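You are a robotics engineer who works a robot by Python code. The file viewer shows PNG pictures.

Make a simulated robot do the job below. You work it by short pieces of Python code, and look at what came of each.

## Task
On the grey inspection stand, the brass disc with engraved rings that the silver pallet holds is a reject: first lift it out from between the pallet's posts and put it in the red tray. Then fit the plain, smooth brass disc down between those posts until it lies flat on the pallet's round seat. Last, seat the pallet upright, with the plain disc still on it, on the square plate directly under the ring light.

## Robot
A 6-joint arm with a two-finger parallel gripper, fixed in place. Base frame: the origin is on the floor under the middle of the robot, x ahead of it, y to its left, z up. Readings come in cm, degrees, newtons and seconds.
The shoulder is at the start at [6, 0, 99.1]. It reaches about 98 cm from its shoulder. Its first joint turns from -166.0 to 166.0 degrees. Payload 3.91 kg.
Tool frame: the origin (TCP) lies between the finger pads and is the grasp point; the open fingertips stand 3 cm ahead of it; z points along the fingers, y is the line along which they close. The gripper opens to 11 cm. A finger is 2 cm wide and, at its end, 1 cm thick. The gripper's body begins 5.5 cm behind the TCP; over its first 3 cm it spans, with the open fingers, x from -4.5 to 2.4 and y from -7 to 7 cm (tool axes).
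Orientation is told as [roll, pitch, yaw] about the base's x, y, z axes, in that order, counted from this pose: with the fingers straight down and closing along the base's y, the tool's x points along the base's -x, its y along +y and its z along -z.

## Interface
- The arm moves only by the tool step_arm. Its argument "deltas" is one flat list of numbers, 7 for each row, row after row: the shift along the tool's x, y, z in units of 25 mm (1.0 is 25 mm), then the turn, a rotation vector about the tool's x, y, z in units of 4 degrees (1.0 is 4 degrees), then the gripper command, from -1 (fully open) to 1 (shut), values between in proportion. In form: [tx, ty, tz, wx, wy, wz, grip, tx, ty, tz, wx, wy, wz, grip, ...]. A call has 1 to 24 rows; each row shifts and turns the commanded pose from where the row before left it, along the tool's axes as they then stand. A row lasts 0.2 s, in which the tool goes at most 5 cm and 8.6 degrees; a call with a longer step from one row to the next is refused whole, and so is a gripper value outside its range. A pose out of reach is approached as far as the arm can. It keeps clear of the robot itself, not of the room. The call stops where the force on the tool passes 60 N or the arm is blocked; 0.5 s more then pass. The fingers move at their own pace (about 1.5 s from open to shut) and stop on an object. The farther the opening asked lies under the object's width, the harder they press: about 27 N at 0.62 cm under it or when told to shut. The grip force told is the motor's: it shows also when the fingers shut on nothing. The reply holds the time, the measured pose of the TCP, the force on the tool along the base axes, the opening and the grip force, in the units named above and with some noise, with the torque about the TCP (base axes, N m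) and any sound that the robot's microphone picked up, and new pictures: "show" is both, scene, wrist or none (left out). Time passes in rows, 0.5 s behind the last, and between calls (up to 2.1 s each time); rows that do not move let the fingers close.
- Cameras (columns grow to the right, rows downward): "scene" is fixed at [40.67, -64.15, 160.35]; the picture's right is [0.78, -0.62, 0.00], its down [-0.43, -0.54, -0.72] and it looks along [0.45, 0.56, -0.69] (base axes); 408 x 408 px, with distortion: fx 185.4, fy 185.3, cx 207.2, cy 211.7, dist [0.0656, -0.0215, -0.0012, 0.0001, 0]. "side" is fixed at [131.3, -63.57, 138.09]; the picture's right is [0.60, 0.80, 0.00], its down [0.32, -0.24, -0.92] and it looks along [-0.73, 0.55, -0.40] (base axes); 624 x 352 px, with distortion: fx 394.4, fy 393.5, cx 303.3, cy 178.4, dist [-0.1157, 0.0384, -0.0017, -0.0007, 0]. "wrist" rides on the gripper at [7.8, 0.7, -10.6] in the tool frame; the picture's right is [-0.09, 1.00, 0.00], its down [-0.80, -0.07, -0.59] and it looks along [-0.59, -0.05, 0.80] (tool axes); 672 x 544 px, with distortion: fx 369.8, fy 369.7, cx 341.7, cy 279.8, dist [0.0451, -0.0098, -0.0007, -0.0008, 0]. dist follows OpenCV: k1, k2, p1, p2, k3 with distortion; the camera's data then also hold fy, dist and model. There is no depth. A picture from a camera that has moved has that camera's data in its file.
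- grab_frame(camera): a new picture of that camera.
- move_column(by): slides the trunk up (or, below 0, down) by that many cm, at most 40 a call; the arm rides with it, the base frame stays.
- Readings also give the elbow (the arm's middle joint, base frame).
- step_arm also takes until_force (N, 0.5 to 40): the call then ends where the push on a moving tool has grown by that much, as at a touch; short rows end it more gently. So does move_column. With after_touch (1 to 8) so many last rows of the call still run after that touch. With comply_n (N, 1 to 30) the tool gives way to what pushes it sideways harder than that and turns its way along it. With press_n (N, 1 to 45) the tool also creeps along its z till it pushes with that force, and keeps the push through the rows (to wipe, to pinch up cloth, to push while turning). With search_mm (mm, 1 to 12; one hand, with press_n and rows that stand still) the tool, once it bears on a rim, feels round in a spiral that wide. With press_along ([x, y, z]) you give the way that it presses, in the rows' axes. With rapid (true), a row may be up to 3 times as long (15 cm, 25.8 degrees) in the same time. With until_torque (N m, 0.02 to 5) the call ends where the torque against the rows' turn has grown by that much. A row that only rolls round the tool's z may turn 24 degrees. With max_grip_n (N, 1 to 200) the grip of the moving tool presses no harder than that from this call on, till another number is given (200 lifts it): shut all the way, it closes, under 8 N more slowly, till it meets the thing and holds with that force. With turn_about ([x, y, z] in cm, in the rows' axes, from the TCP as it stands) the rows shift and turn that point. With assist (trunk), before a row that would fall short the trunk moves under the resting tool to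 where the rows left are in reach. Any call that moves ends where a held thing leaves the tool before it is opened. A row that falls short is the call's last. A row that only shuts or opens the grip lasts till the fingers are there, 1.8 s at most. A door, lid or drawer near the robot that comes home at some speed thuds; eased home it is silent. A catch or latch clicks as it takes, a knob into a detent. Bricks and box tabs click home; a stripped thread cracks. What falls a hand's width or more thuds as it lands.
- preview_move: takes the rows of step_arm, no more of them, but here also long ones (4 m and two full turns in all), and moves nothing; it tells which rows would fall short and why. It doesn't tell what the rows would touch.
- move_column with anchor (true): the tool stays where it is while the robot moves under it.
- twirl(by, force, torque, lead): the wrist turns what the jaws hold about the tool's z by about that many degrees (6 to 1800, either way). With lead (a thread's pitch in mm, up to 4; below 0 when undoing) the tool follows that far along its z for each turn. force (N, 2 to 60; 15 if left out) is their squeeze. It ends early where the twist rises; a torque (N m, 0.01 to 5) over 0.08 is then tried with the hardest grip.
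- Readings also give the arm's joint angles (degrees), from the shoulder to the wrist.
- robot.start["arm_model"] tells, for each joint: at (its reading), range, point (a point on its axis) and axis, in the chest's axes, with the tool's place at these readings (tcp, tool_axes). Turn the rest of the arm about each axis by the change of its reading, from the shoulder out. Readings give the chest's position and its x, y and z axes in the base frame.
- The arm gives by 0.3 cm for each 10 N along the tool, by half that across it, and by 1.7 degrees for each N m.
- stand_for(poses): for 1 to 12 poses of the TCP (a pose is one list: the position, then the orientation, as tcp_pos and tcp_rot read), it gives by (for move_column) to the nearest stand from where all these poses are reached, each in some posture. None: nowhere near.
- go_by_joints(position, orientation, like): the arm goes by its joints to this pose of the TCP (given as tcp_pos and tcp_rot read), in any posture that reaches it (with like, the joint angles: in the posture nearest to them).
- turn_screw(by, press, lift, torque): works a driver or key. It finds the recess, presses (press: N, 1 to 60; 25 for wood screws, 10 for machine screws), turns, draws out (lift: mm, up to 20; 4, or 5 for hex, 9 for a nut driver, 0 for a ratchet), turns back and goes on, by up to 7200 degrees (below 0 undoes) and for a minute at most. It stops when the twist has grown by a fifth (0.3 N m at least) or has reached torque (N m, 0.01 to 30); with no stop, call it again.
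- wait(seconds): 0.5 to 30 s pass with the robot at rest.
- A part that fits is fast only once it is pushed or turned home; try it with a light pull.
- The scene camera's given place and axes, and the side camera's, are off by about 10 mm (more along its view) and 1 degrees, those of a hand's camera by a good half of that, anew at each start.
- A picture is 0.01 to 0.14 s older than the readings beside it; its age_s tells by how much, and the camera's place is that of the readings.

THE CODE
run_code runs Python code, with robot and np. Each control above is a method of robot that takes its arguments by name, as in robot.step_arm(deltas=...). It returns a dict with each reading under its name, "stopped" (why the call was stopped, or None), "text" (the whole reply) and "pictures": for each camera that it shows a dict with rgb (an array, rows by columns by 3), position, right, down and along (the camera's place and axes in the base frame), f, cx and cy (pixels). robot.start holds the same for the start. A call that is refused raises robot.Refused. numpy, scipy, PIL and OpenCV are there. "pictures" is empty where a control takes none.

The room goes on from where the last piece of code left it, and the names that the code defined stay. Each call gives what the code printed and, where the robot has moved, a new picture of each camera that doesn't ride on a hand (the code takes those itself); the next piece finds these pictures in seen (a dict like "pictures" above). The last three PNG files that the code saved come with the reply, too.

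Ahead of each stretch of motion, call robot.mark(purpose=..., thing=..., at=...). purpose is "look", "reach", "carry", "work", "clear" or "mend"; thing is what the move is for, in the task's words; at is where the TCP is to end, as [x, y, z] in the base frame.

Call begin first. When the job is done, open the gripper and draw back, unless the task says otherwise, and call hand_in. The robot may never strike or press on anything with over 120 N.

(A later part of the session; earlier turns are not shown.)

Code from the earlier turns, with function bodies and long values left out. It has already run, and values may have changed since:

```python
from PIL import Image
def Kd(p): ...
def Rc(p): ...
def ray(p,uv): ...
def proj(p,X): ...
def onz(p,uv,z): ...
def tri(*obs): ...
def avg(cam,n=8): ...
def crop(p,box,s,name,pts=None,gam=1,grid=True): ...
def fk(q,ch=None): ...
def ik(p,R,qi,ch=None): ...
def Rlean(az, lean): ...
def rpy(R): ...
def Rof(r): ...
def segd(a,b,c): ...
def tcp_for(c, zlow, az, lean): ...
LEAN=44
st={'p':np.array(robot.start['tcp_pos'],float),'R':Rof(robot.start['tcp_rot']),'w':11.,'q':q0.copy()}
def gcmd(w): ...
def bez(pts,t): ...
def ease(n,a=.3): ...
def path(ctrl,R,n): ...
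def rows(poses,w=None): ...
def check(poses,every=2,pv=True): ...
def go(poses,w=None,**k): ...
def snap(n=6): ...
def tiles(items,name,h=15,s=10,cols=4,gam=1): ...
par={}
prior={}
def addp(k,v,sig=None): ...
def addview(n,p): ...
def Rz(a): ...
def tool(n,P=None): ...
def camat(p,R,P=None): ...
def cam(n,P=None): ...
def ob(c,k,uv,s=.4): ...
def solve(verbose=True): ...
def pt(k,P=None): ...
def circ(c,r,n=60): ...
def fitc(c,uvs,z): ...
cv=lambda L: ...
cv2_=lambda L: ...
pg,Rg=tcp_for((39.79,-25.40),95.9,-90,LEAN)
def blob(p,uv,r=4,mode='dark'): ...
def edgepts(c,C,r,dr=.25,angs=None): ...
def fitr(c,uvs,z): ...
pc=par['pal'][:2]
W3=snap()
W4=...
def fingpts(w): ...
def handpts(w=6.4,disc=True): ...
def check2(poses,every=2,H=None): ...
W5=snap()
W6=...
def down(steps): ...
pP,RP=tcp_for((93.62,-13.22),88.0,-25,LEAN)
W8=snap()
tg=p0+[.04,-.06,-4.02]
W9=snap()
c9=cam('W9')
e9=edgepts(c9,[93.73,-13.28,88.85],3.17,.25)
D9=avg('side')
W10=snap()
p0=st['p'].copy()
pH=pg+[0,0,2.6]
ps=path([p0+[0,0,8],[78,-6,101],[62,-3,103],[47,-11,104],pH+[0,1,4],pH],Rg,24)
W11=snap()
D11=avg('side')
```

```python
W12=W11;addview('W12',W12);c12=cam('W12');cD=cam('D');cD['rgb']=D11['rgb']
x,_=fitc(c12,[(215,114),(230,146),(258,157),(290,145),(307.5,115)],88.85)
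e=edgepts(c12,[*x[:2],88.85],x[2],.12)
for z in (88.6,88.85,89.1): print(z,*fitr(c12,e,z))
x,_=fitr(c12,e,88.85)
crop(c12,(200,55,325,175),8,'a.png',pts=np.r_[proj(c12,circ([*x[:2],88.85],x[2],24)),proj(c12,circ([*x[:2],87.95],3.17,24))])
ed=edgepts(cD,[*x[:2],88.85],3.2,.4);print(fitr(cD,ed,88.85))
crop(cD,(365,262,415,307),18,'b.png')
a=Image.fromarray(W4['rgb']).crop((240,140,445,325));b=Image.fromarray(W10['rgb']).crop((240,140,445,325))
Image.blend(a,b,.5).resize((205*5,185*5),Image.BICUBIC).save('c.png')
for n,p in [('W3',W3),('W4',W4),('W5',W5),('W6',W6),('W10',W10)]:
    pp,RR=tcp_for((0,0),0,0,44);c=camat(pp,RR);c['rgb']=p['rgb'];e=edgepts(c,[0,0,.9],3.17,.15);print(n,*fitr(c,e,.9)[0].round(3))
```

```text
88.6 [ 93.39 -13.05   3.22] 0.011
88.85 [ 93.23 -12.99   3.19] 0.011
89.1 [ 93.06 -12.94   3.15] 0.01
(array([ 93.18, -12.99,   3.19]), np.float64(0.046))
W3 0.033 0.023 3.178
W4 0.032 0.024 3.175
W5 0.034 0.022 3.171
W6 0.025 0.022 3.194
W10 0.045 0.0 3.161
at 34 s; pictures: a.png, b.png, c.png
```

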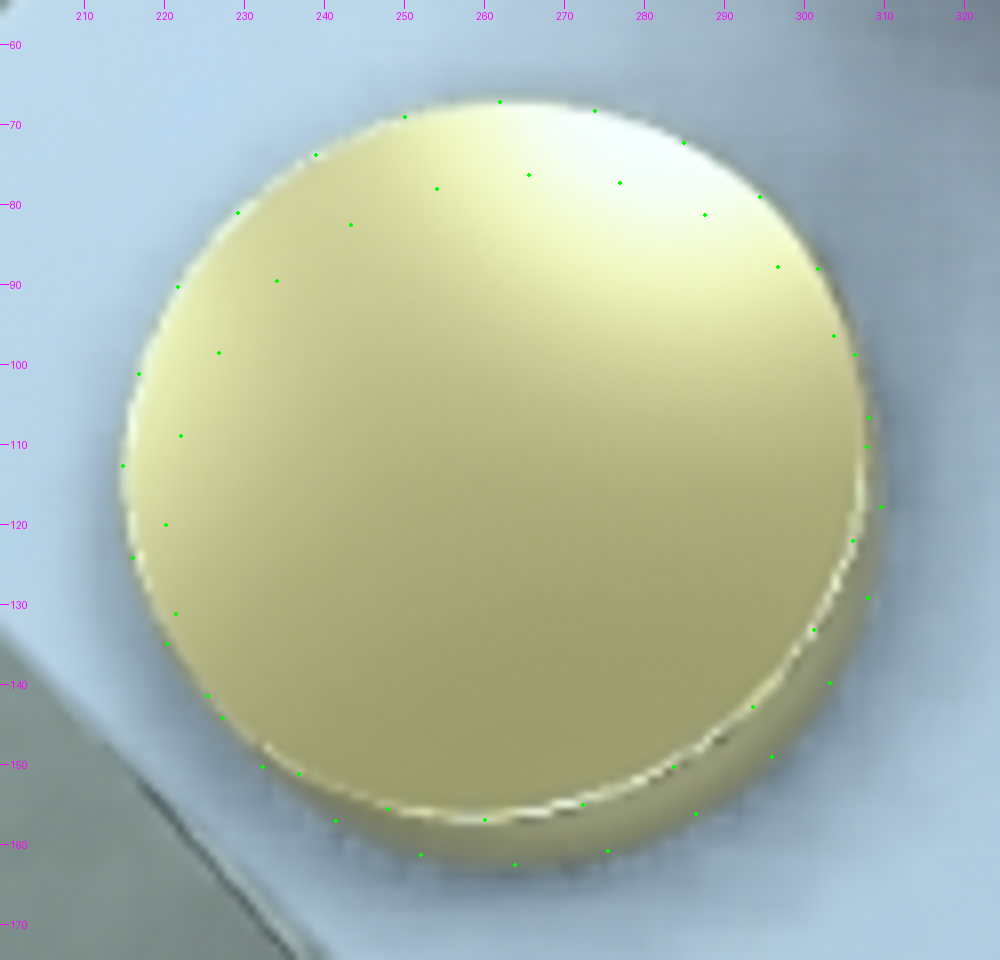

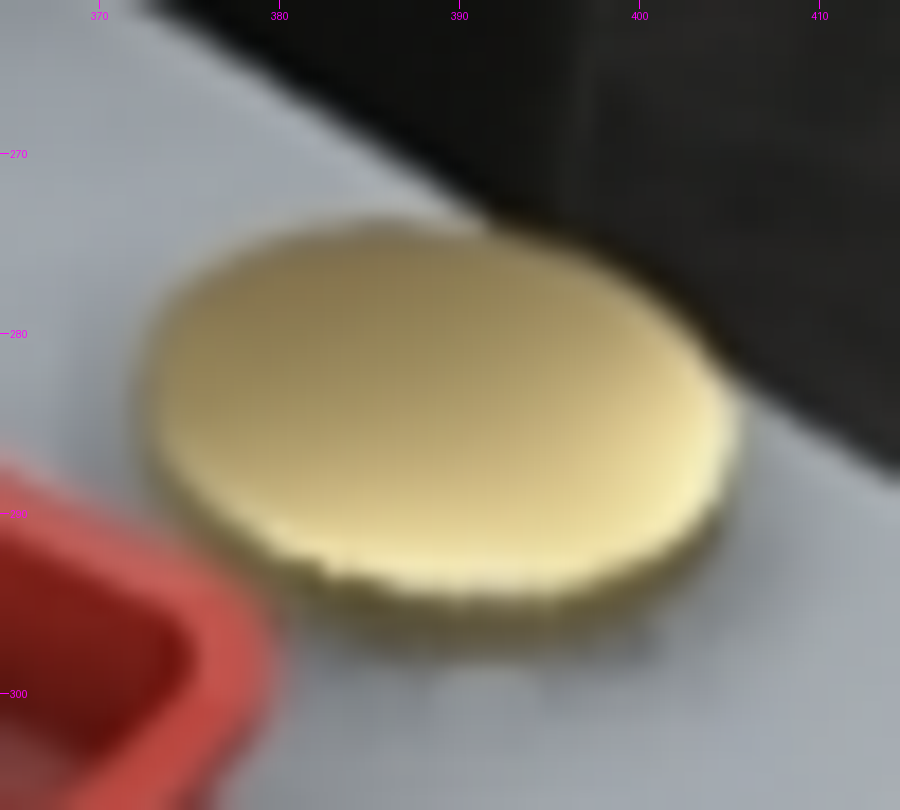

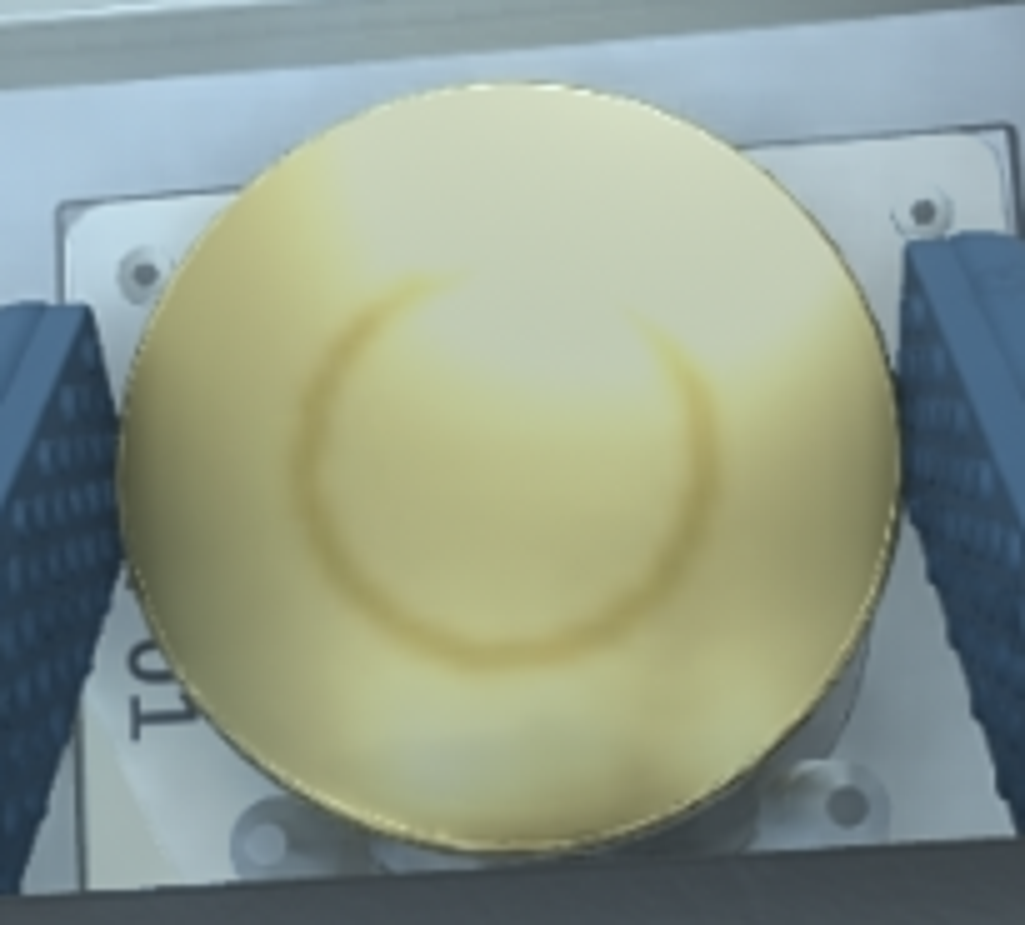

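```python
print(st['p'],fk(st['q'])[0],rpy(fk(st['q'])[1]))
st['p']=(st['p']+fk(st['q'])[0])/2-[.04,.1,.06]
pP,RP=tcp_for((93.17,-13.0),88.0,-25,LEAN)
ps=path([[88,-11,98.5],pP+[0,0,6],pP+[0,0,1.8]],RP,12)
check2(ps,3,handpts(8.1,False))
robot.mark(purpose='mend',thing='plain, smooth brass disc',at=[float(x) for x in pP])
r=go(ps,w=7.9)
W13=snap()
def discrel(p,h,r0=3.18):
    pp,RR=tcp_for((0,0),0,0,44);c=camat(pp,RR);c['rgb']=p['rgb'];x=np.array([0,0,r0])
    for dr in (.35,.15):
        e=edgepts(c,[*x[:2],h],x[2],dr);x,m=fitr(c,e,h)
    hh=c['position'][2]-(c['position'][2]-h)*r0/x[2];x,m=fitr(c,e,hh)
    return np.r_[x[:2],hh].round(3),m,e
for p,h in ((W6,.9),(W9,.9),(W10,.9),(W8,-3.1),(W13,-.9)): print(*discrel(p,h)[:2])
crop(W13,(150,100,550,350),3,'w6.png',pts=discrel(W13,-.9)[2])
```

```text
[80.45 -8.82 99.59] [80.41 -8.85 99.42] [ -0.5   43.95 138.01]
0 [80.63 -9.   99.42] [  -0.   41.   75.  -47.   39. -107.] e0.00 dq1 d0.3 arm-pole 15.8 hand-pole 6.3 rim 10.4 ring 10.4
3 [84.17 -9.99 98.85] [   1.   46.   67.  -42.   37. -116.] e0.00 dq5 d1.7 arm-pole 14.0 hand-pole 7.1 rim 8.6 ring 9.7
6 [ 89.1  -11.48  97.22] [   3.   54.   53.  -33.   37. -132.] e0.00 dq5 d1.8 arm-pole 11.6 hand-pole 8.1 rim 5.7 ring 10.0
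9 [ 91.85 -12.39  93.65] [   5.   61.   46.  -26.   34. -142.] e0.00 dq2 d1.2 arm-pole 9.8 hand-pole 9.0 rim 1.9 ring 11.9
11 [ 91.93 -12.42  92.65] [   5.   61.   46.  -26.   33. -143.] e0.00 dq0 d0.3 arm-pole 9.6 hand-pole 9.0 rim 1.4 ring 12.2
time_s: 36.4
tcp_pos: [92.09, -12.34, 92.78]
tcp_rot: [0.2, 43.8, 155.1]
force: [-0.3, -0.3, -0.6]
moment: [0.03, -0.02, -0.02]
width: 7.93
grasp_force: 0.1
joint angles: [4.9, 61.5, 0.0, 45.6, -25.6, 33.4, -143.6]
elbow: [42.63, -3.08, 114.73]
joints allow a turn about the tool's z of: [310.0, -30.0]
trunk travel left (down, up): [-41.6, 19.4]
chest position: [0.03, -0.03, 99.08]
chest axes: [[1.0, 0.0, -0.0004], [0.0, 1.0, 0.0001], [0.0004, -0.0001, 1.0]]
aim [ 91.93 -12.42  92.65] [  0.  44. 155.]
[0.01 0.02 0.97] 0.008
[ 0.09 -0.05  0.68] 0.015
[0.07 0.   0.81] 0.018
[ 0.1  -0.03 -3.25] 0.017
[-0.09 -0.14 -1.13] 0.015
at 36 s; pictures: scene, side, w6.png
```

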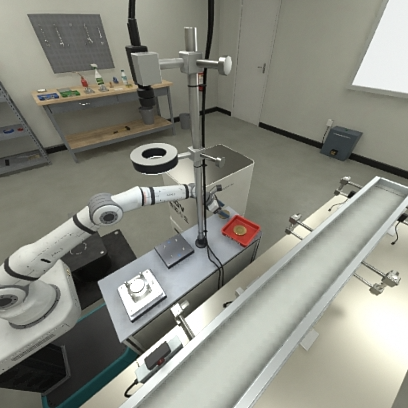

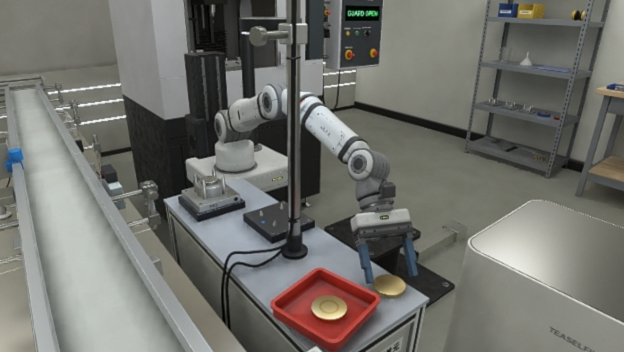

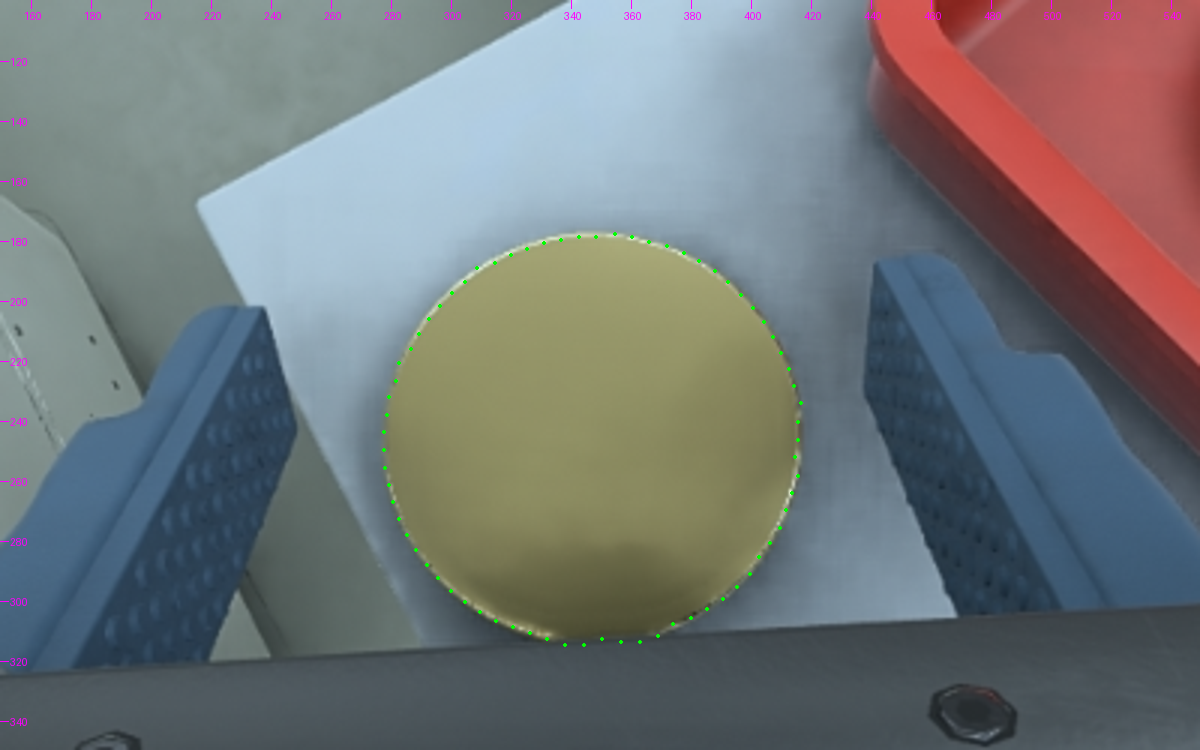

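```python
dxy=Rz(-25)@[-.09,-.14,0];p0=st['p'].copy()
zs=np.cumsum([.7,.6,.3,.15]+[.07]*10)
ps=[(p0+dxy*min(1,(i+1)/2)-[0,0,z],RP) for i,z in enumerate(zs)]
r=go(ps,until_force=2.5)
print(fk(st['q'])[0])
W14=snap();print(*discrel(W14,.9)[:2])
crop(W14,(150,100,550,350),3,'w6.png')
```

```text
time_s: 38.9
tcp_pos: [91.71, -12.38, 90.78]
tcp_rot: [0.1, 43.8, 155.1]
force: [-0.3, 0.2, 1.8]
moment: [0.07, 0.0, 0.0]
width: 7.93
grasp_force: 0.1
joint angles: [5.0, 62.2, 0.0, 47.2, -27.1, 31.3, -141.8]
elbow: [43.13, -3.34, 114.64]
joints allow a turn about the tool's z of: [310.0, -30.0]
trunk travel left (down, up): [-41.6, 19.4]
chest position: [-0.0, -0.03, 99.08]
chest axes: [[1.0, 0.0, -0.0001], [0.0, 1.0, 0.0], [0.0001, 0.0, 1.0]]
stopped in row 10: the force on the tool changed by as much as was asked; the commanded pose now lies on the row's line, as far along as the tool got
aim [ 91.79 -12.51  90.2 ] [  0.  44. 155.]
[ 91.9  -12.42  90.94]
[ 0.   -0.03  0.86] 0.015
at 39 s; pictures: scene, side, w6.png
```

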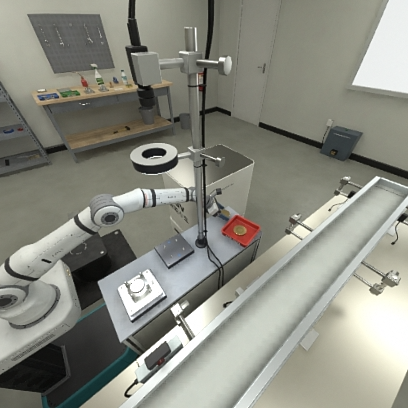

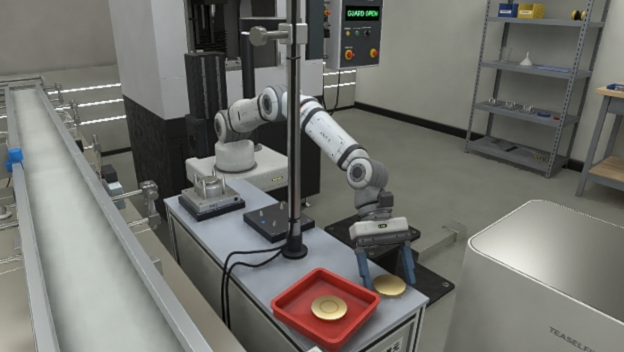

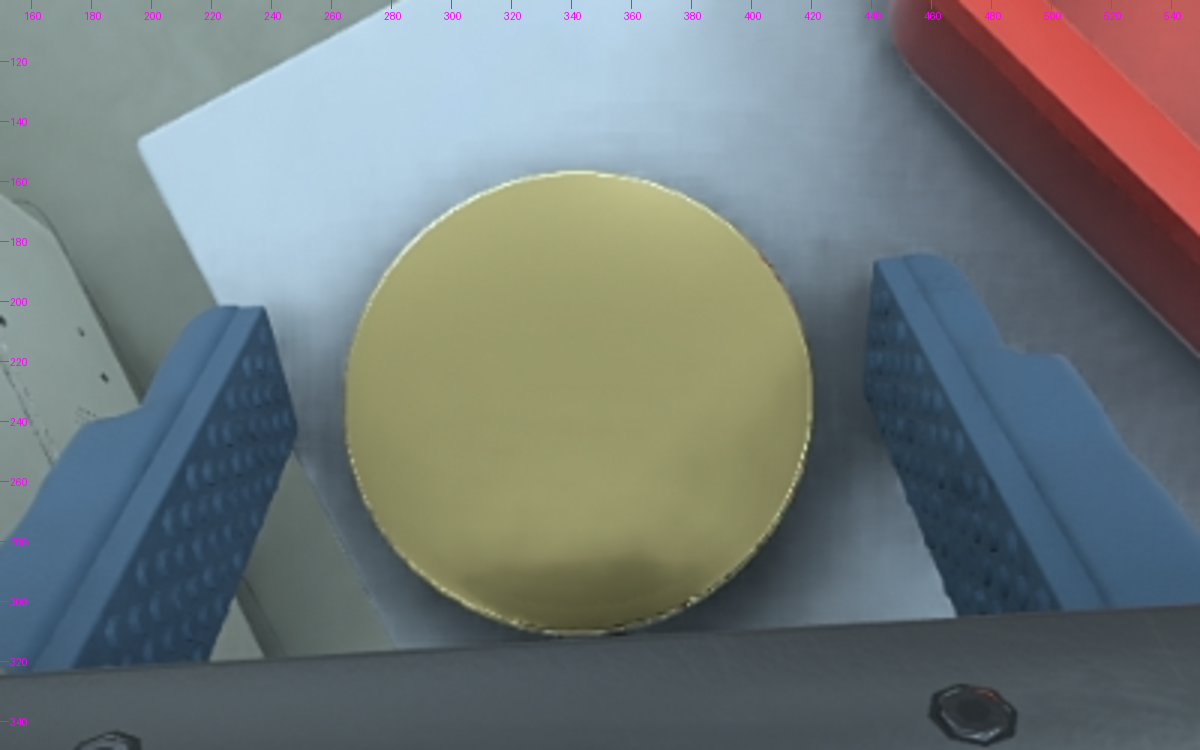

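```python
st['p']=np.array([91.79,-12.51,90.65]);st['R']=RP
r=go([(st['p'],st['R'])]*2,w=0)
W15=snap();print(*discrel(W15,.9)[:2])
r=go(path([st['p']+[0,0,2.2]],RP,8))
W16=snap();print(*discrel(W16,.9)[:2]);D16=avg('side')
crop(W16,(150,100,550,350),3,'w6.png')
crop(D16,(340,220,440,320),10,'d6.png')
```

```text
time_s: 40.6
tcp_pos: [91.68, -12.4, 90.79]
tcp_rot: [0.1, 43.8, 155.1]
force: [-0.3, -1.2, 2.7]
mean force: [0.0, 0.14, 1.15]
moment: [0.03, 0.05, -0.07]
width: 6.31
grasp_force: 26.8
joint angles: [5.0, 62.2, 0.0, 47.3, -27.1, 31.2, -141.8]
elbow: [43.13, -3.34, 114.64]
joints allow a turn about the tool's z of: [310.0, -30.0]
trunk travel left (down, up): [-41.6, 19.4]
chest position: [-0.01, -0.03, 99.09]
chest axes: [[1.0, 0.0, 0.0], [0.0, 1.0, 0.0], [0.0, 0.0, 1.0]]
aim [ 91.79 -12.51  90.65] [  0.  44. 155.]
[0.03 0.01 0.84] 0.017
time_s: 42.6
tcp_pos: [91.98, -12.26, 93.05]
tcp_rot: [0.1, 43.8, 155.1]
force: [0.0, 0.8, -2.8]
moment: [0.01, 0.04, 0.02]
width: 6.31
grasp_force: 26.5
joint angles: [4.9, 61.0, 0.0, 46.3, -25.5, 33.2, -143.6]
elbow: [42.87, -3.38, 115.11]
joints allow a turn about the tool's z of: [310.0, -30.0]
trunk travel left (down, up): [-41.6, 19.4]
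chest position: [0.04, -0.03, 99.08]
chest axes: [[1.0, 0.0, -0.0005], [0.0, 1.0, 0.0], [0.0005, 0.0, 1.0]]
aim [ 91.79 -12.51  92.85] [  0.  44. 155.]
[ 0.02 -0.    0.79] 0.017
at 43 s; pictures: scene, side, w6.png, d6.png
```

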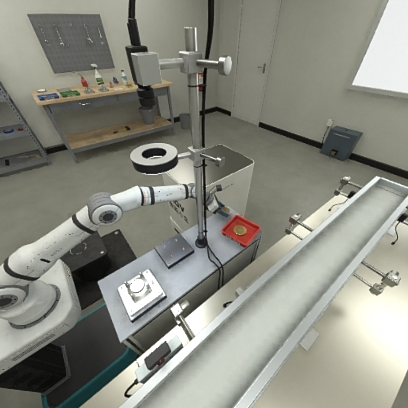

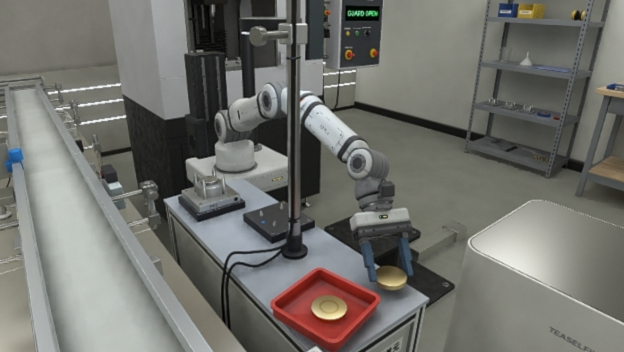

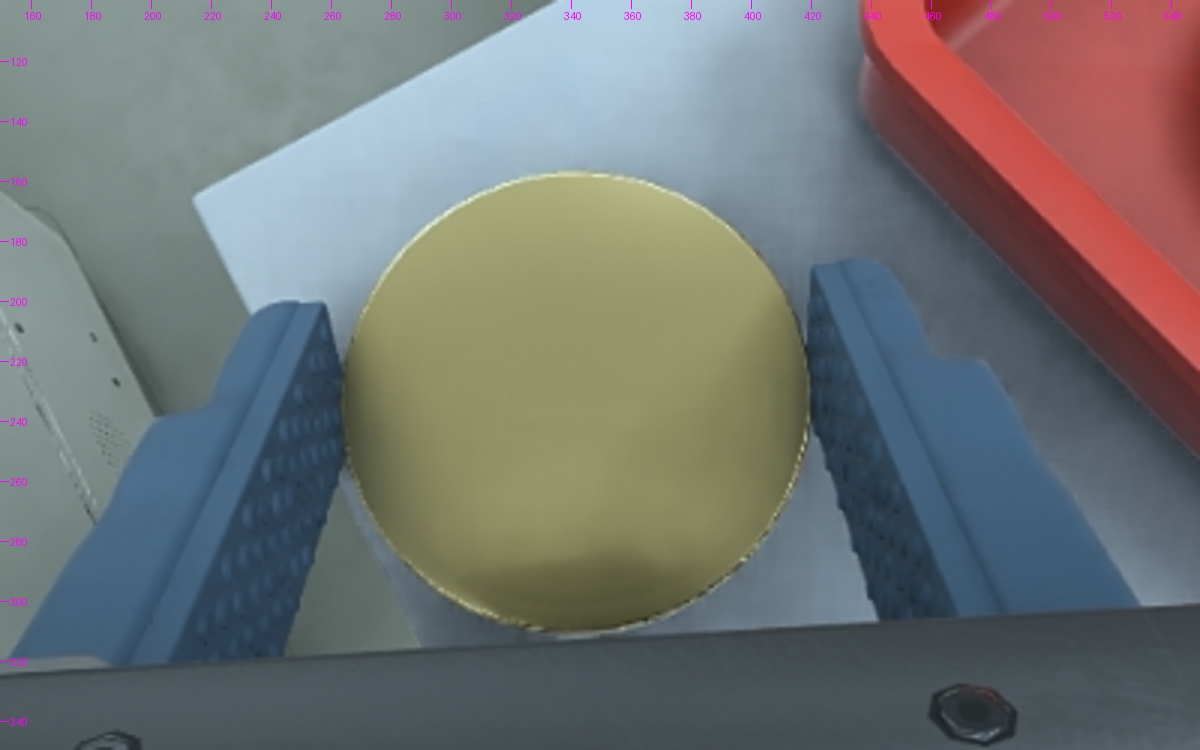

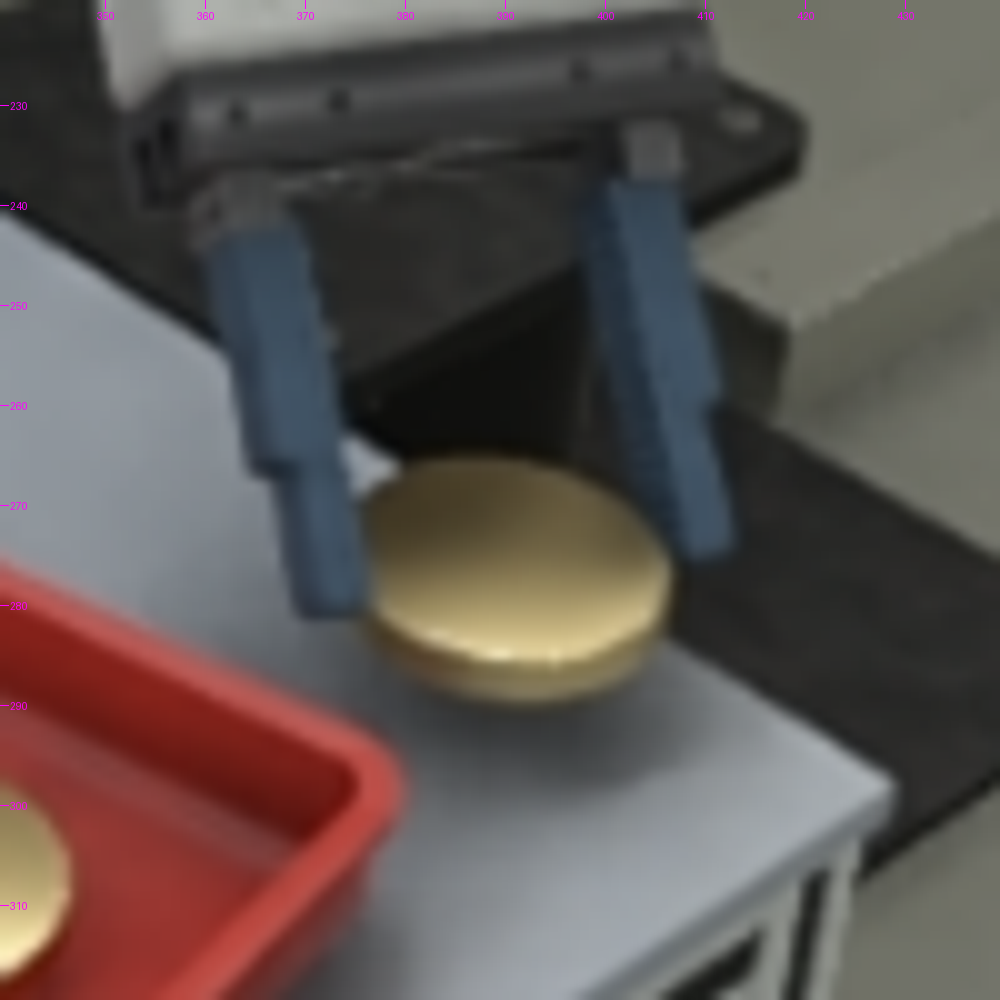

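```python
sv=dict(st)
pM,RM=tcp_for((66.5,-13.3),93.6,-88,LEAN)
psA=path([[84,-11.3,94],[75,-10.7,95],pM],RM,22);q=check2(psA);print(robot.preview_move(deltas=rows(psA)[0])['text'])
print([(p+R@[-1,0,3])[1].round(1) for p,R in psA])
st.update(p=pM,R=RM,q=q)
psB=path([[57,-13,99],[48,-16,104],pH+[0,1,4],pH],Rg,22);q=check2(psB)
print([(round(np.linalg.norm((p+R@[-1,0,3])[:2]-pc),1),(p+R@[-1,0,3])[2].round(1)) for p,R in psB])
st.update(sv)
```

```text
0 [ 91.67 -12.49  92.87] [   5.   61.   47.  -26.   33. -142.] e0.00 dq1 d0.1 arm-pole 9.6 hand-pole 8.8 rim 2.1 ring 12.0
2 [ 90.68 -12.34  93.01] [   5.   59.   51.  -31.   33. -136.] e0.00 dq4 d0.6 arm-pole 10.1 hand-pole 8.2 rim 2.5 ring 11.7
4 [ 88.69 -12.07  93.29] [   4.   56.   56.  -38.   34. -125.] e0.00 dq6 d1.1 arm-pole 11.3 hand-pole 7.6 rim 3.3 ring 11.3
6 [ 85.73 -11.73  93.7 ] [   2.   52.   63.  -46.   37. -111.] e0.00 dq7 d1.6 arm-pole 12.9 hand-pole 7.0 rim 4.5 ring 11.3
8 [ 82.43 -11.46  94.14] [  1.  49.  69. -51.  41. -99.] e0.00 dq6 d1.7 arm-pole 14.6 hand-pole 5.5 rim 5.8 ring 11.6
10 [ 79.13 -11.3   94.58] [ -1.  46.  74. -53.  47. -90.] e0.00 dq4 d1.7 arm-pole 16.0 hand-pole 5.4 rim 6.6 ring 12.1
12 [ 75.82 -11.26  95.03] [ -1.  43.  78. -53.  52. -82.] e0.00 dq4 d1.7 arm-pole 17.1 hand-pole 3.6 rim 7.4 ring 12.5
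14 [ 72.52 -11.35  95.5 ] [ -2.  41.  81. -53.  58. -75.] e0.00 dq3 d1.7 arm-pole 17.9 hand-pole 3.3 rim 8.1 ring 12.8
16 [ 69.55 -11.57  95.95] [ -2.  39.  84. -51.  62. -70.] e0.00 dq2 d1.4 arm-pole 18.3 hand-pole 3.2 rim 9.0 ring 12.9
18 [ 67.56 -11.79  96.27] [ -2.  38.  86. -50.  65. -67.] e0.00 dq1 d0.9 arm-pole 18.4 hand-pole 3.7 rim 10.1 ring 12.8
20 [ 66.58 -11.92  96.43] [ -2.  37.  87. -49.  66. -65.] e0.00 dq1 d0.4 arm-pole 18.4 hand-pole 4.2 rim 10.7 ring 12.8
21 [ 66.45 -11.94  96.45] [ -2.  37.  87. -49.  66. -65.] e0.00 dq0 d0.1 arm-pole 18.4 hand-pole 4.2 rim 10.7 ring 12.8
every row is in reach
[np.float64(-13.1), np.float64(-13.0), np.float64(-13.0), np.float64(-12.9), np.float64(-12.8), np.float64(-12.7), np.float64(-12.6), np.float64(-12.5), np.float64(-12.5), np.float64(-12.4), np.float64(-12.4), np.float64(-12.4), np.float64(-12.5), np.float64(-12.6), np.float64(-12.7), np.float64(-12.8), np.float64(-12.9), np.float64(-13.0), np.float64(-13.1), np.float64(-13.2), np.float64(-13.3), np.float64(-13.3)]
0 [ 66.3  -11.95  96.49] [ -2.  37.  87. -49.  66. -65.] e0.00 dq0 d0.2 arm-pole 18.4 hand-pole 4.3 rim 10.7 ring 12.8
2 [ 65.11 -12.1   96.83] [ -2.  35.  90. -50.  66. -64.] e0.00 dq2 d0.8 arm-pole 18.6 hand-pole 4.8 rim 11.7 ring 12.8
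4 [ 62.74 -12.48  97.58] [ -2.  32.  94. -50.  65. -63.] e0.00 dq3 d1.4 arm-pole 19.1 hand-pole 5.7 rim 13.6 ring 12.9
6 [ 59.29 -13.23  98.79] [ -1.  27. 101. -51.  64. -62.] e0.00 dq3 d2.0 arm-pole 19.9 hand-pole 8.0 rim 17.0 ring 13.0
8 [ 55.56 -14.35 100.17] [  0.  21. 107. -52.  63. -62.] e0.00 dq3 d2.1 arm-pole 21.1 hand-pole 10.8 rim 20.8 ring 13.1
10 [ 51.9  -15.78 101.48] [  2.  16. 113. -52.  61. -62.] e0.00 dq3 d2.1 arm-pole 22.5 hand-pole 12.9 rim 23.7 ring 13.1
12 [ 48.33 -17.53 102.59] [  4.  11. 118. -53.  60. -63.] e0.00 dq3 d2.1 arm-pole 24.1 hand-pole 15.5 rim 27.6 ring 13.2
14 [ 44.84 -19.62 103.35] [  8.   6. 123. -54.  58. -65.] e0.00 dq2 d2.1 arm-pole 25.9 hand-pole 18.5 rim 31.3 ring 13.5
16 [ 41.85 -21.83 103.4 ] [ 12.   3. 127. -56.  55. -67.] e0.00 dq2 d1.7 arm-pole 27.6 hand-pole 21.3 rim 34.4 ring 14.5
18 [ 40.16 -23.42 102.53] [ 15.   2. 130. -58.  52. -66.] e0.00 dq1 d1.1 arm-pole 28.6 hand-pole 23.0 rim 35.8 ring 15.7
20 [ 39.79 -23.99 101.5 ] [ 16.   3. 131. -60.  51. -65.] e0.00 dq1 d0.5 arm-pole 28.7 hand-pole 23.3 rim 35.9 ring 16.5
21 [ 39.79 -24.04 101.35] [ 16.   3. 131. -60.  51. -64.] e0.00 dq0 d0.2 arm-pole 28.7 hand-pole 23.3 rim 35.8 ring 16.6
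[(np.float64(29.2), np.float64(93.6)), (np.float64(28.7), np.float64(93.8)), (np.float64(28.0), np.float64(94.0)), (np.float64(27.0), np.float64(94.3)), (np.float64(25.7), np.float64(94.7)), (np.float64(24.1), np.float64(95.3)), (np.float64(22.3), np.float64(95.9)), (np.float64(20.4), np.float64(96.6)), (np.float64(18.5), np.float64(97.3)), (np.float64(16.6), np.float64(98.0)), (np.float64(14.7), np.float64(98.6)), (np.float64(12.7), np.float64(99.2)), (np.float64(10.7), np.float64(99.7)), (np.float64(8.7), np.float64(100.2)), (np.float64(6.7), np.float64(100.5)), (np.float64(4.7), np.float64(100.6)), (np.float64(3.0), np.float64(100.5)), (np.float64(1.6), np.float64(100.2)), (np.float64(0.7), np.float64(99.7)), (np.float64(0.2), np.float64(99.1)), (np.float64(0.0), np.float64(98.7)), (np.float64(0.0), np.float64(98.5))]
at 43 s; pictures: scene, side
```

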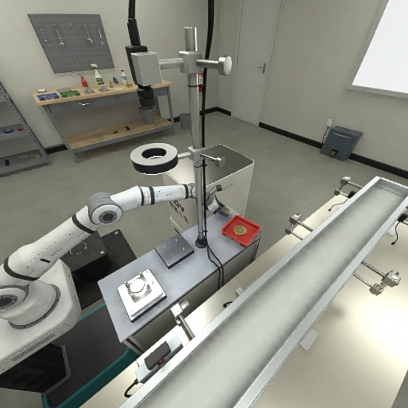

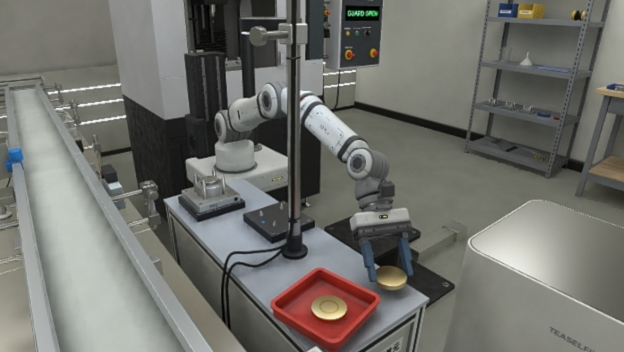

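```python
robot.mark(purpose='carry',thing='plain, smooth brass disc',at=[float(x) for x in pg])
r=go(psA)
W17=snap();d=discrel(W17,.85);print(*d[:2])
crop(W17,(0,0,672,400),2,'w5.png')
if not r['stopped'] and r['width']>6.2 and abs(d[0][0])<.15 and d[0][2]>.6:
    r=go(psB)
    W18=snap();print(*discrel(W18,.85)[:2]);D18=avg('side')
    crop(W18,(150,100,550,350),3,'w6.png',gam=1.5)
    crop(D18,(175,120,275,225),10,'d2.png')
```

```text
time_s: 47.3
tcp_pos: [66.51, -11.86, 96.51]
tcp_rot: [-0.5, 44.0, 91.9]
force: [0.4, 0.4, -3.2]
moment: [0.05, 0.04, -0.01]
width: 6.31
grasp_force: 26.8
joint angles: [-2.3, 37.0, 0.0, 86.8, -49.4, 66.2, -64.7]
elbow: [33.0, 0.82, 128.8]
joints allow a turn about the tool's z of: [230.0, -100.0]
trunk travel left (down, up): [-41.6, 19.4]
chest position: [0.02, -0.03, 99.08]
chest axes: [[1.0, 0.0, -0.0003], [0.0, 1.0, 0.0], [0.0003, 0.0, 1.0]]
aim [ 66.45 -11.94  96.45] [ 0. 44. 92.]
[0.05 0.03 0.75] 0.01
time_s: 52.1
tcp_pos: [39.84, -23.83, 101.32]
tcp_rot: [-0.2, 44.1, 90.1]
force: [0.1, -0.3, -3.6]
moment: [0.04, 0.0, -0.05]
width: 6.31
grasp_force: 26.5
joint angles: [15.9, 3.0, 0.0, 130.6, -59.8, 50.5, -64.1]
elbow: [11.63, -1.7, 138.61]
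joints allow a turn about the tool's z of: [230.0, -100.0]
trunk travel left (down, up): [-41.6, 19.4]
chest position: [-0.0, -0.03, 99.08]
chest axes: [[1.0, 0.0, -0.0001], [0.0, 1.0, 0.0001], [0.0001, -0.0001, 1.0]]
aim [ 39.79 -24.04 101.35] [ 0. 44. 90.]
[0.05 0.03 0.77] 0.015
at 52 s; pictures: scene, side, w5.png, w6.png, d2.png
```

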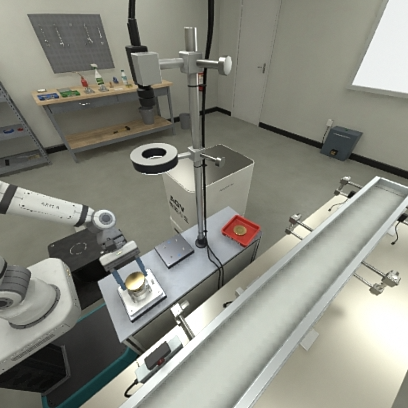

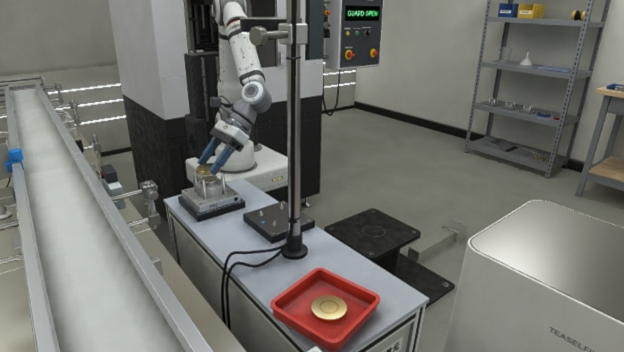

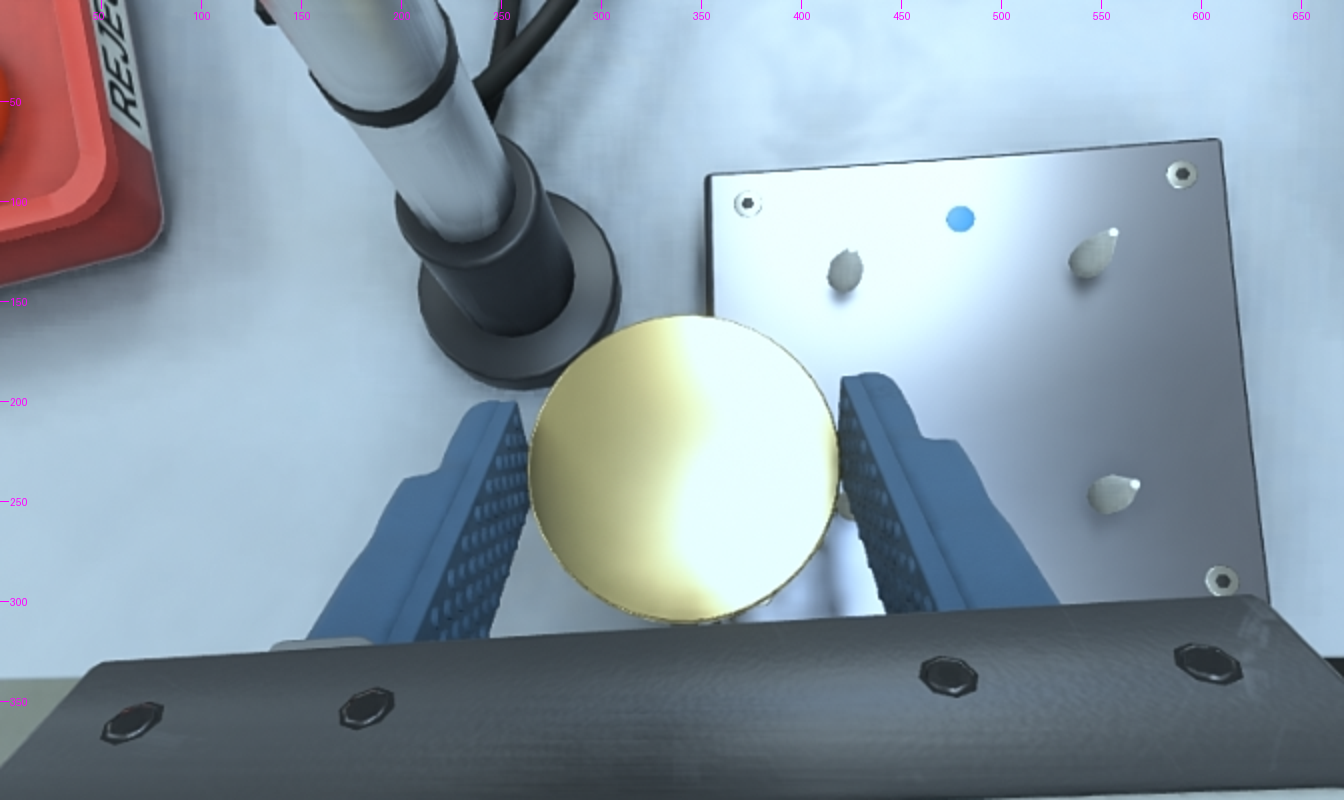

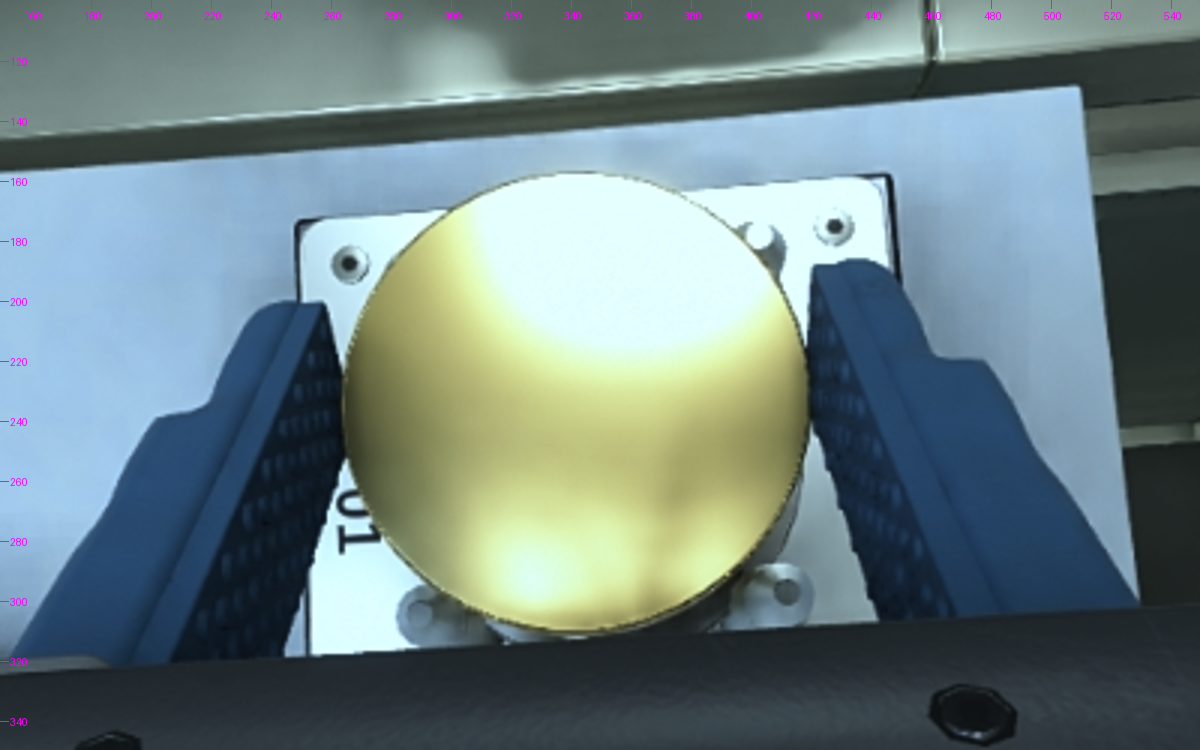

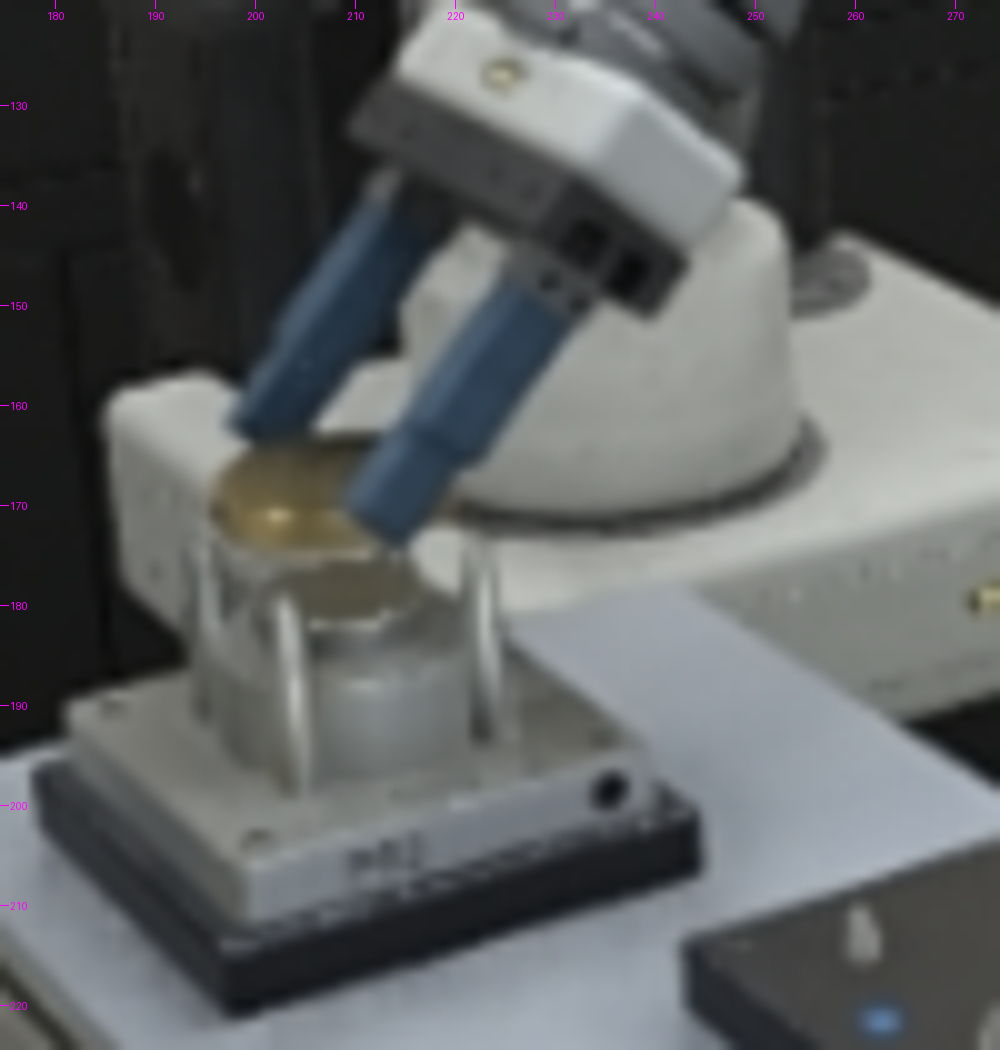

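```python
addview('W17',W17);addview('W18',W18)
for n in ('W17','W18'): prior['v'+n]=(np.zeros(6),np.array([.09]*3+[.12]*3))
it=[(W18,blob(W18,(265.7,187.3),3.5)),(W18,blob(W18,(427.6,175),3.5)),(W18,(402.7,178.3)),(W18,(289.3,303.7)),(W18,(411.8,296.5)),
(W17,blob(W17,(373.5,101),4)),(W17,blob(W17,(591,86.5),4)),(W17,blob(W17,(611,290),4)),(W17,blob(W17,(480,109),10,'blue')),(W17,(556.3,115.5)),(W17,(567,241.5)),(W17,(425.5,124))]
tiles(it,'t.png',gam=2)
for (p,uv),k,s in zip(it,[('pscrew',1,-1),('pscrew',-1,-1),('post',-1,-1),('post',1,1),('post',-1,1),('tscrew',1,-1),('tscrew',-1,-1),('tscrew',-1,1),('blue',0,-1),('pin',-1,-1),('pin',-1,1)],[.3,.3,.5,.5,.5,.3,.3,.3,.3,.5,.5]): ob('W18' if p is W18 else 'W17',k,uv,s)
solve()
p_,R_=tool('W18');dc=p_+R_@(np.array([-1,0,3.])+Rlean(0,44).T@[.04,.02,.85]);print(dc,par['pal'])
```

```text
rms 0.47509630253223684
cW [-0.75 -0.03 -0.22  0.32 -0.16  0.5 ] +- [0.04 0.02 0.07 0.11 0.08 0.07]
cS [0.83 0.1  1.15 0.73 0.25 0.05] +- [0.45 0.49 0.49 0.39 0.3  0.27]
cD [ 0.56  0.05 -0.25 -0.3  -0.21  0.18] +- [0.22 0.34 0.4  0.22 0.2  0.11]
vW0 [-0.02  0.01 -0.   -0.    0.06 -0.  ] +- [0.05 0.05 0.05 0.09 0.11 0.09]
vW1 [ 0.02  0.03  0.04  0.06 -0.02 -0.01] +- [0.04 0.04 0.04 0.1  0.08 0.07]
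pal [ 39.8  -25.38  92.01   0.15] +- [0.04 0.06 0.08 0.1 ]
palg [4.99 2.75 5.4 ] +- [0.01 0.01 0.05]
pl [ 59.37 -16.26  90.07   0.08] +- [0.04 0.05 0.08 0.11]
plg [6.63 5.6  4.48 3.09 1.37] +- [0.04 0.01 0.02 0.02 0.03]
src [ 39.82 -25.42   0.15] +- [0.06 0.08 0.26]
stand [ 27.99 100.08 -35.04  -8.98  87.81  -0.09] +- [0.11 0.1  0.13 0.26 0.13 0.15]
fing [0.97 3.   0.07] +- [0.01 0.05 0.02]
plg2 [6.27 5.3  3.09] +- [0.04 0.01 0.02]
srcg [ 6.67  6.87 89.92] +- [0.05 0.05 0.13]
vW2 [-0.03  0.   -0.01  0.06 -0.02 -0.03] +- [0.04 0.04 0.04 0.1  0.08 0.08]
vW5 [ 0.02 -0.16 -0.07 -0.04  0.02  0.08] +- [0.07 0.05 0.07 0.14 0.15 0.1 ]
vW6 [ 0. -0. -0.  0.  0. -0.] +- [0.06 0.06 0.06 0.12 0.12 0.12]
vW8 [-0.02 -0.    0.02  0.   -0.    0.  ] +- [0.06 0.06 0.06 0.12 0.12 0.12]
vW9 [ 0. -0. -0. -0.  0. -0.] +- [0.06 0.06 0.06 0.12 0.12 0.12]
vW12 [-0.  0.  0. -0.  0.  0.] +- [0.06 0.06 0.06 0.12 0.12 0.12]
vW17 [ 0.03  0.02 -0.05 -0.02 -0.   -0.01] +- [0.05 0.05 0.06 0.11 0.1  0.09]
vW18 [ 0.09 -0.08 -0.03 -0.03  0.03 -0.04] +- [0.04 0.04 0.05 0.1  0.1  0.09]
[ 39.96 -25.32  99.29] [ 39.8  -25.38  92.01   0.15]
at 52 s; pictures: t.png
```

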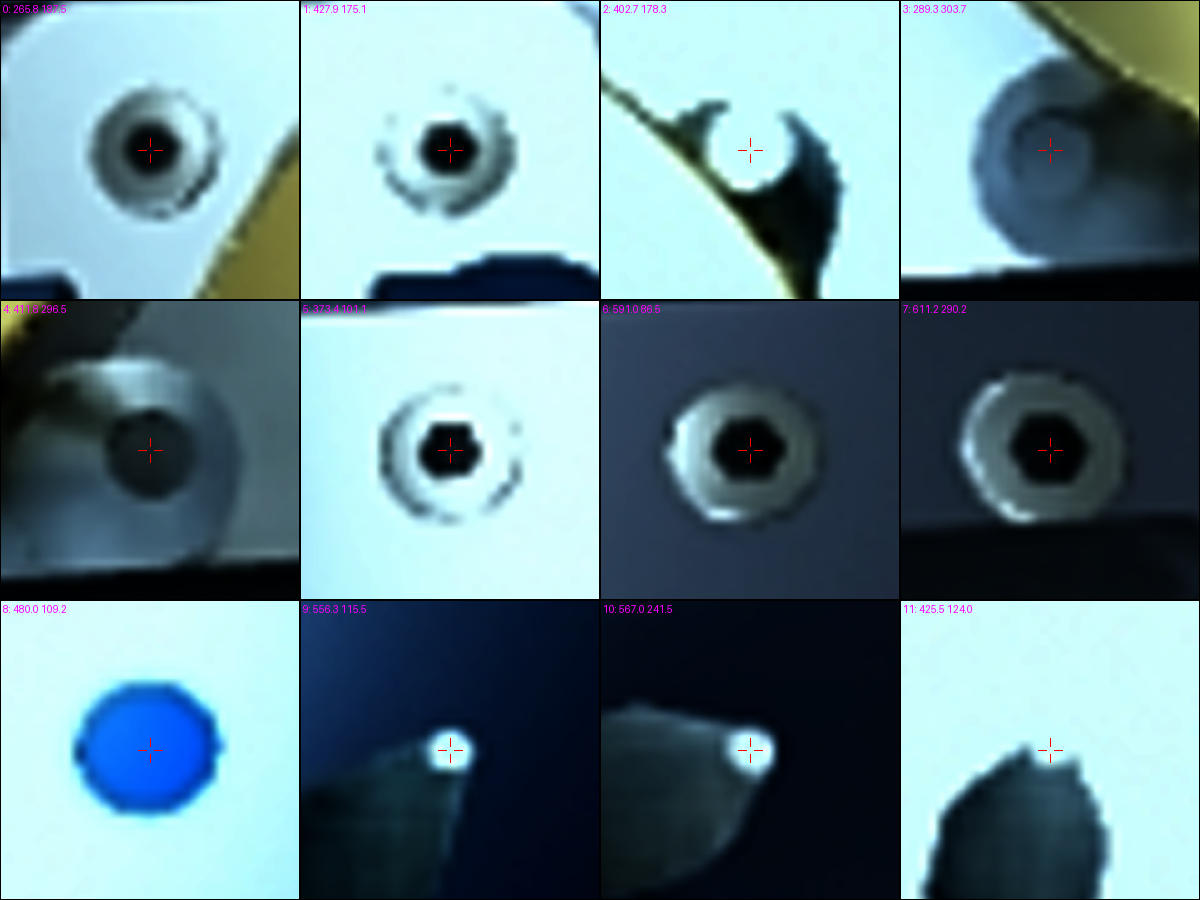

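```python
dxy=np.array([-.15,-.06,0]);p0=st['p'].copy()
zs=np.cumsum([.3,.4,.4,.3,.3,.25,.15]+[.08]*10)
ps=[(p0+dxy*min(1,(i+1)/2)-[0,0,z],Rg) for i,z in enumerate(zs)]
r=go(ps,until_force=4)
print(fk(st['q'])[0])
W19=snap();print(*discrel(W19,.85)[:2]);D19=avg('side')
crop(W19,(150,100,550,350),3,'w6.png',gam=1.5)
crop(D19,(175,120,275,225),10,'d2.png')
```

```text
time_s: 55.4
tcp_pos: [39.82, -24.01, 98.74]
tcp_rot: [-0.2, 44.1, 90.0]
force: [0.5, -0.2, -2.8]
moment: [0.04, 0.01, -0.02]
width: 6.31
grasp_force: 27.1
joint angles: [16.2, 5.4, 0.0, 132.5, -63.2, 48.3, -59.2]
elbow: [13.27, -2.16, 138.63]
joints allow a turn about the tool's z of: [230.0, -110.0]
trunk travel left (down, up): [-41.6, 19.4]
chest position: [0.01, -0.03, 99.08]
chest axes: [[1.0, 0.0, -0.0002], [0.0, 1.0, 0.0001], [0.0002, -0.0001, 1.0]]
stopped in row 14: the force on the tool changed by as much as was asked; the commanded pose now lies on the row's line, as far along as the tool got
aim [ 39.64 -24.1   98.45] [ 0. 44. 90.]
[ 39.79 -24.07  98.9 ]
[0.04 0.03 0.79] 0.018
at 55 s; pictures: scene, side, w6.png, d2.png
```

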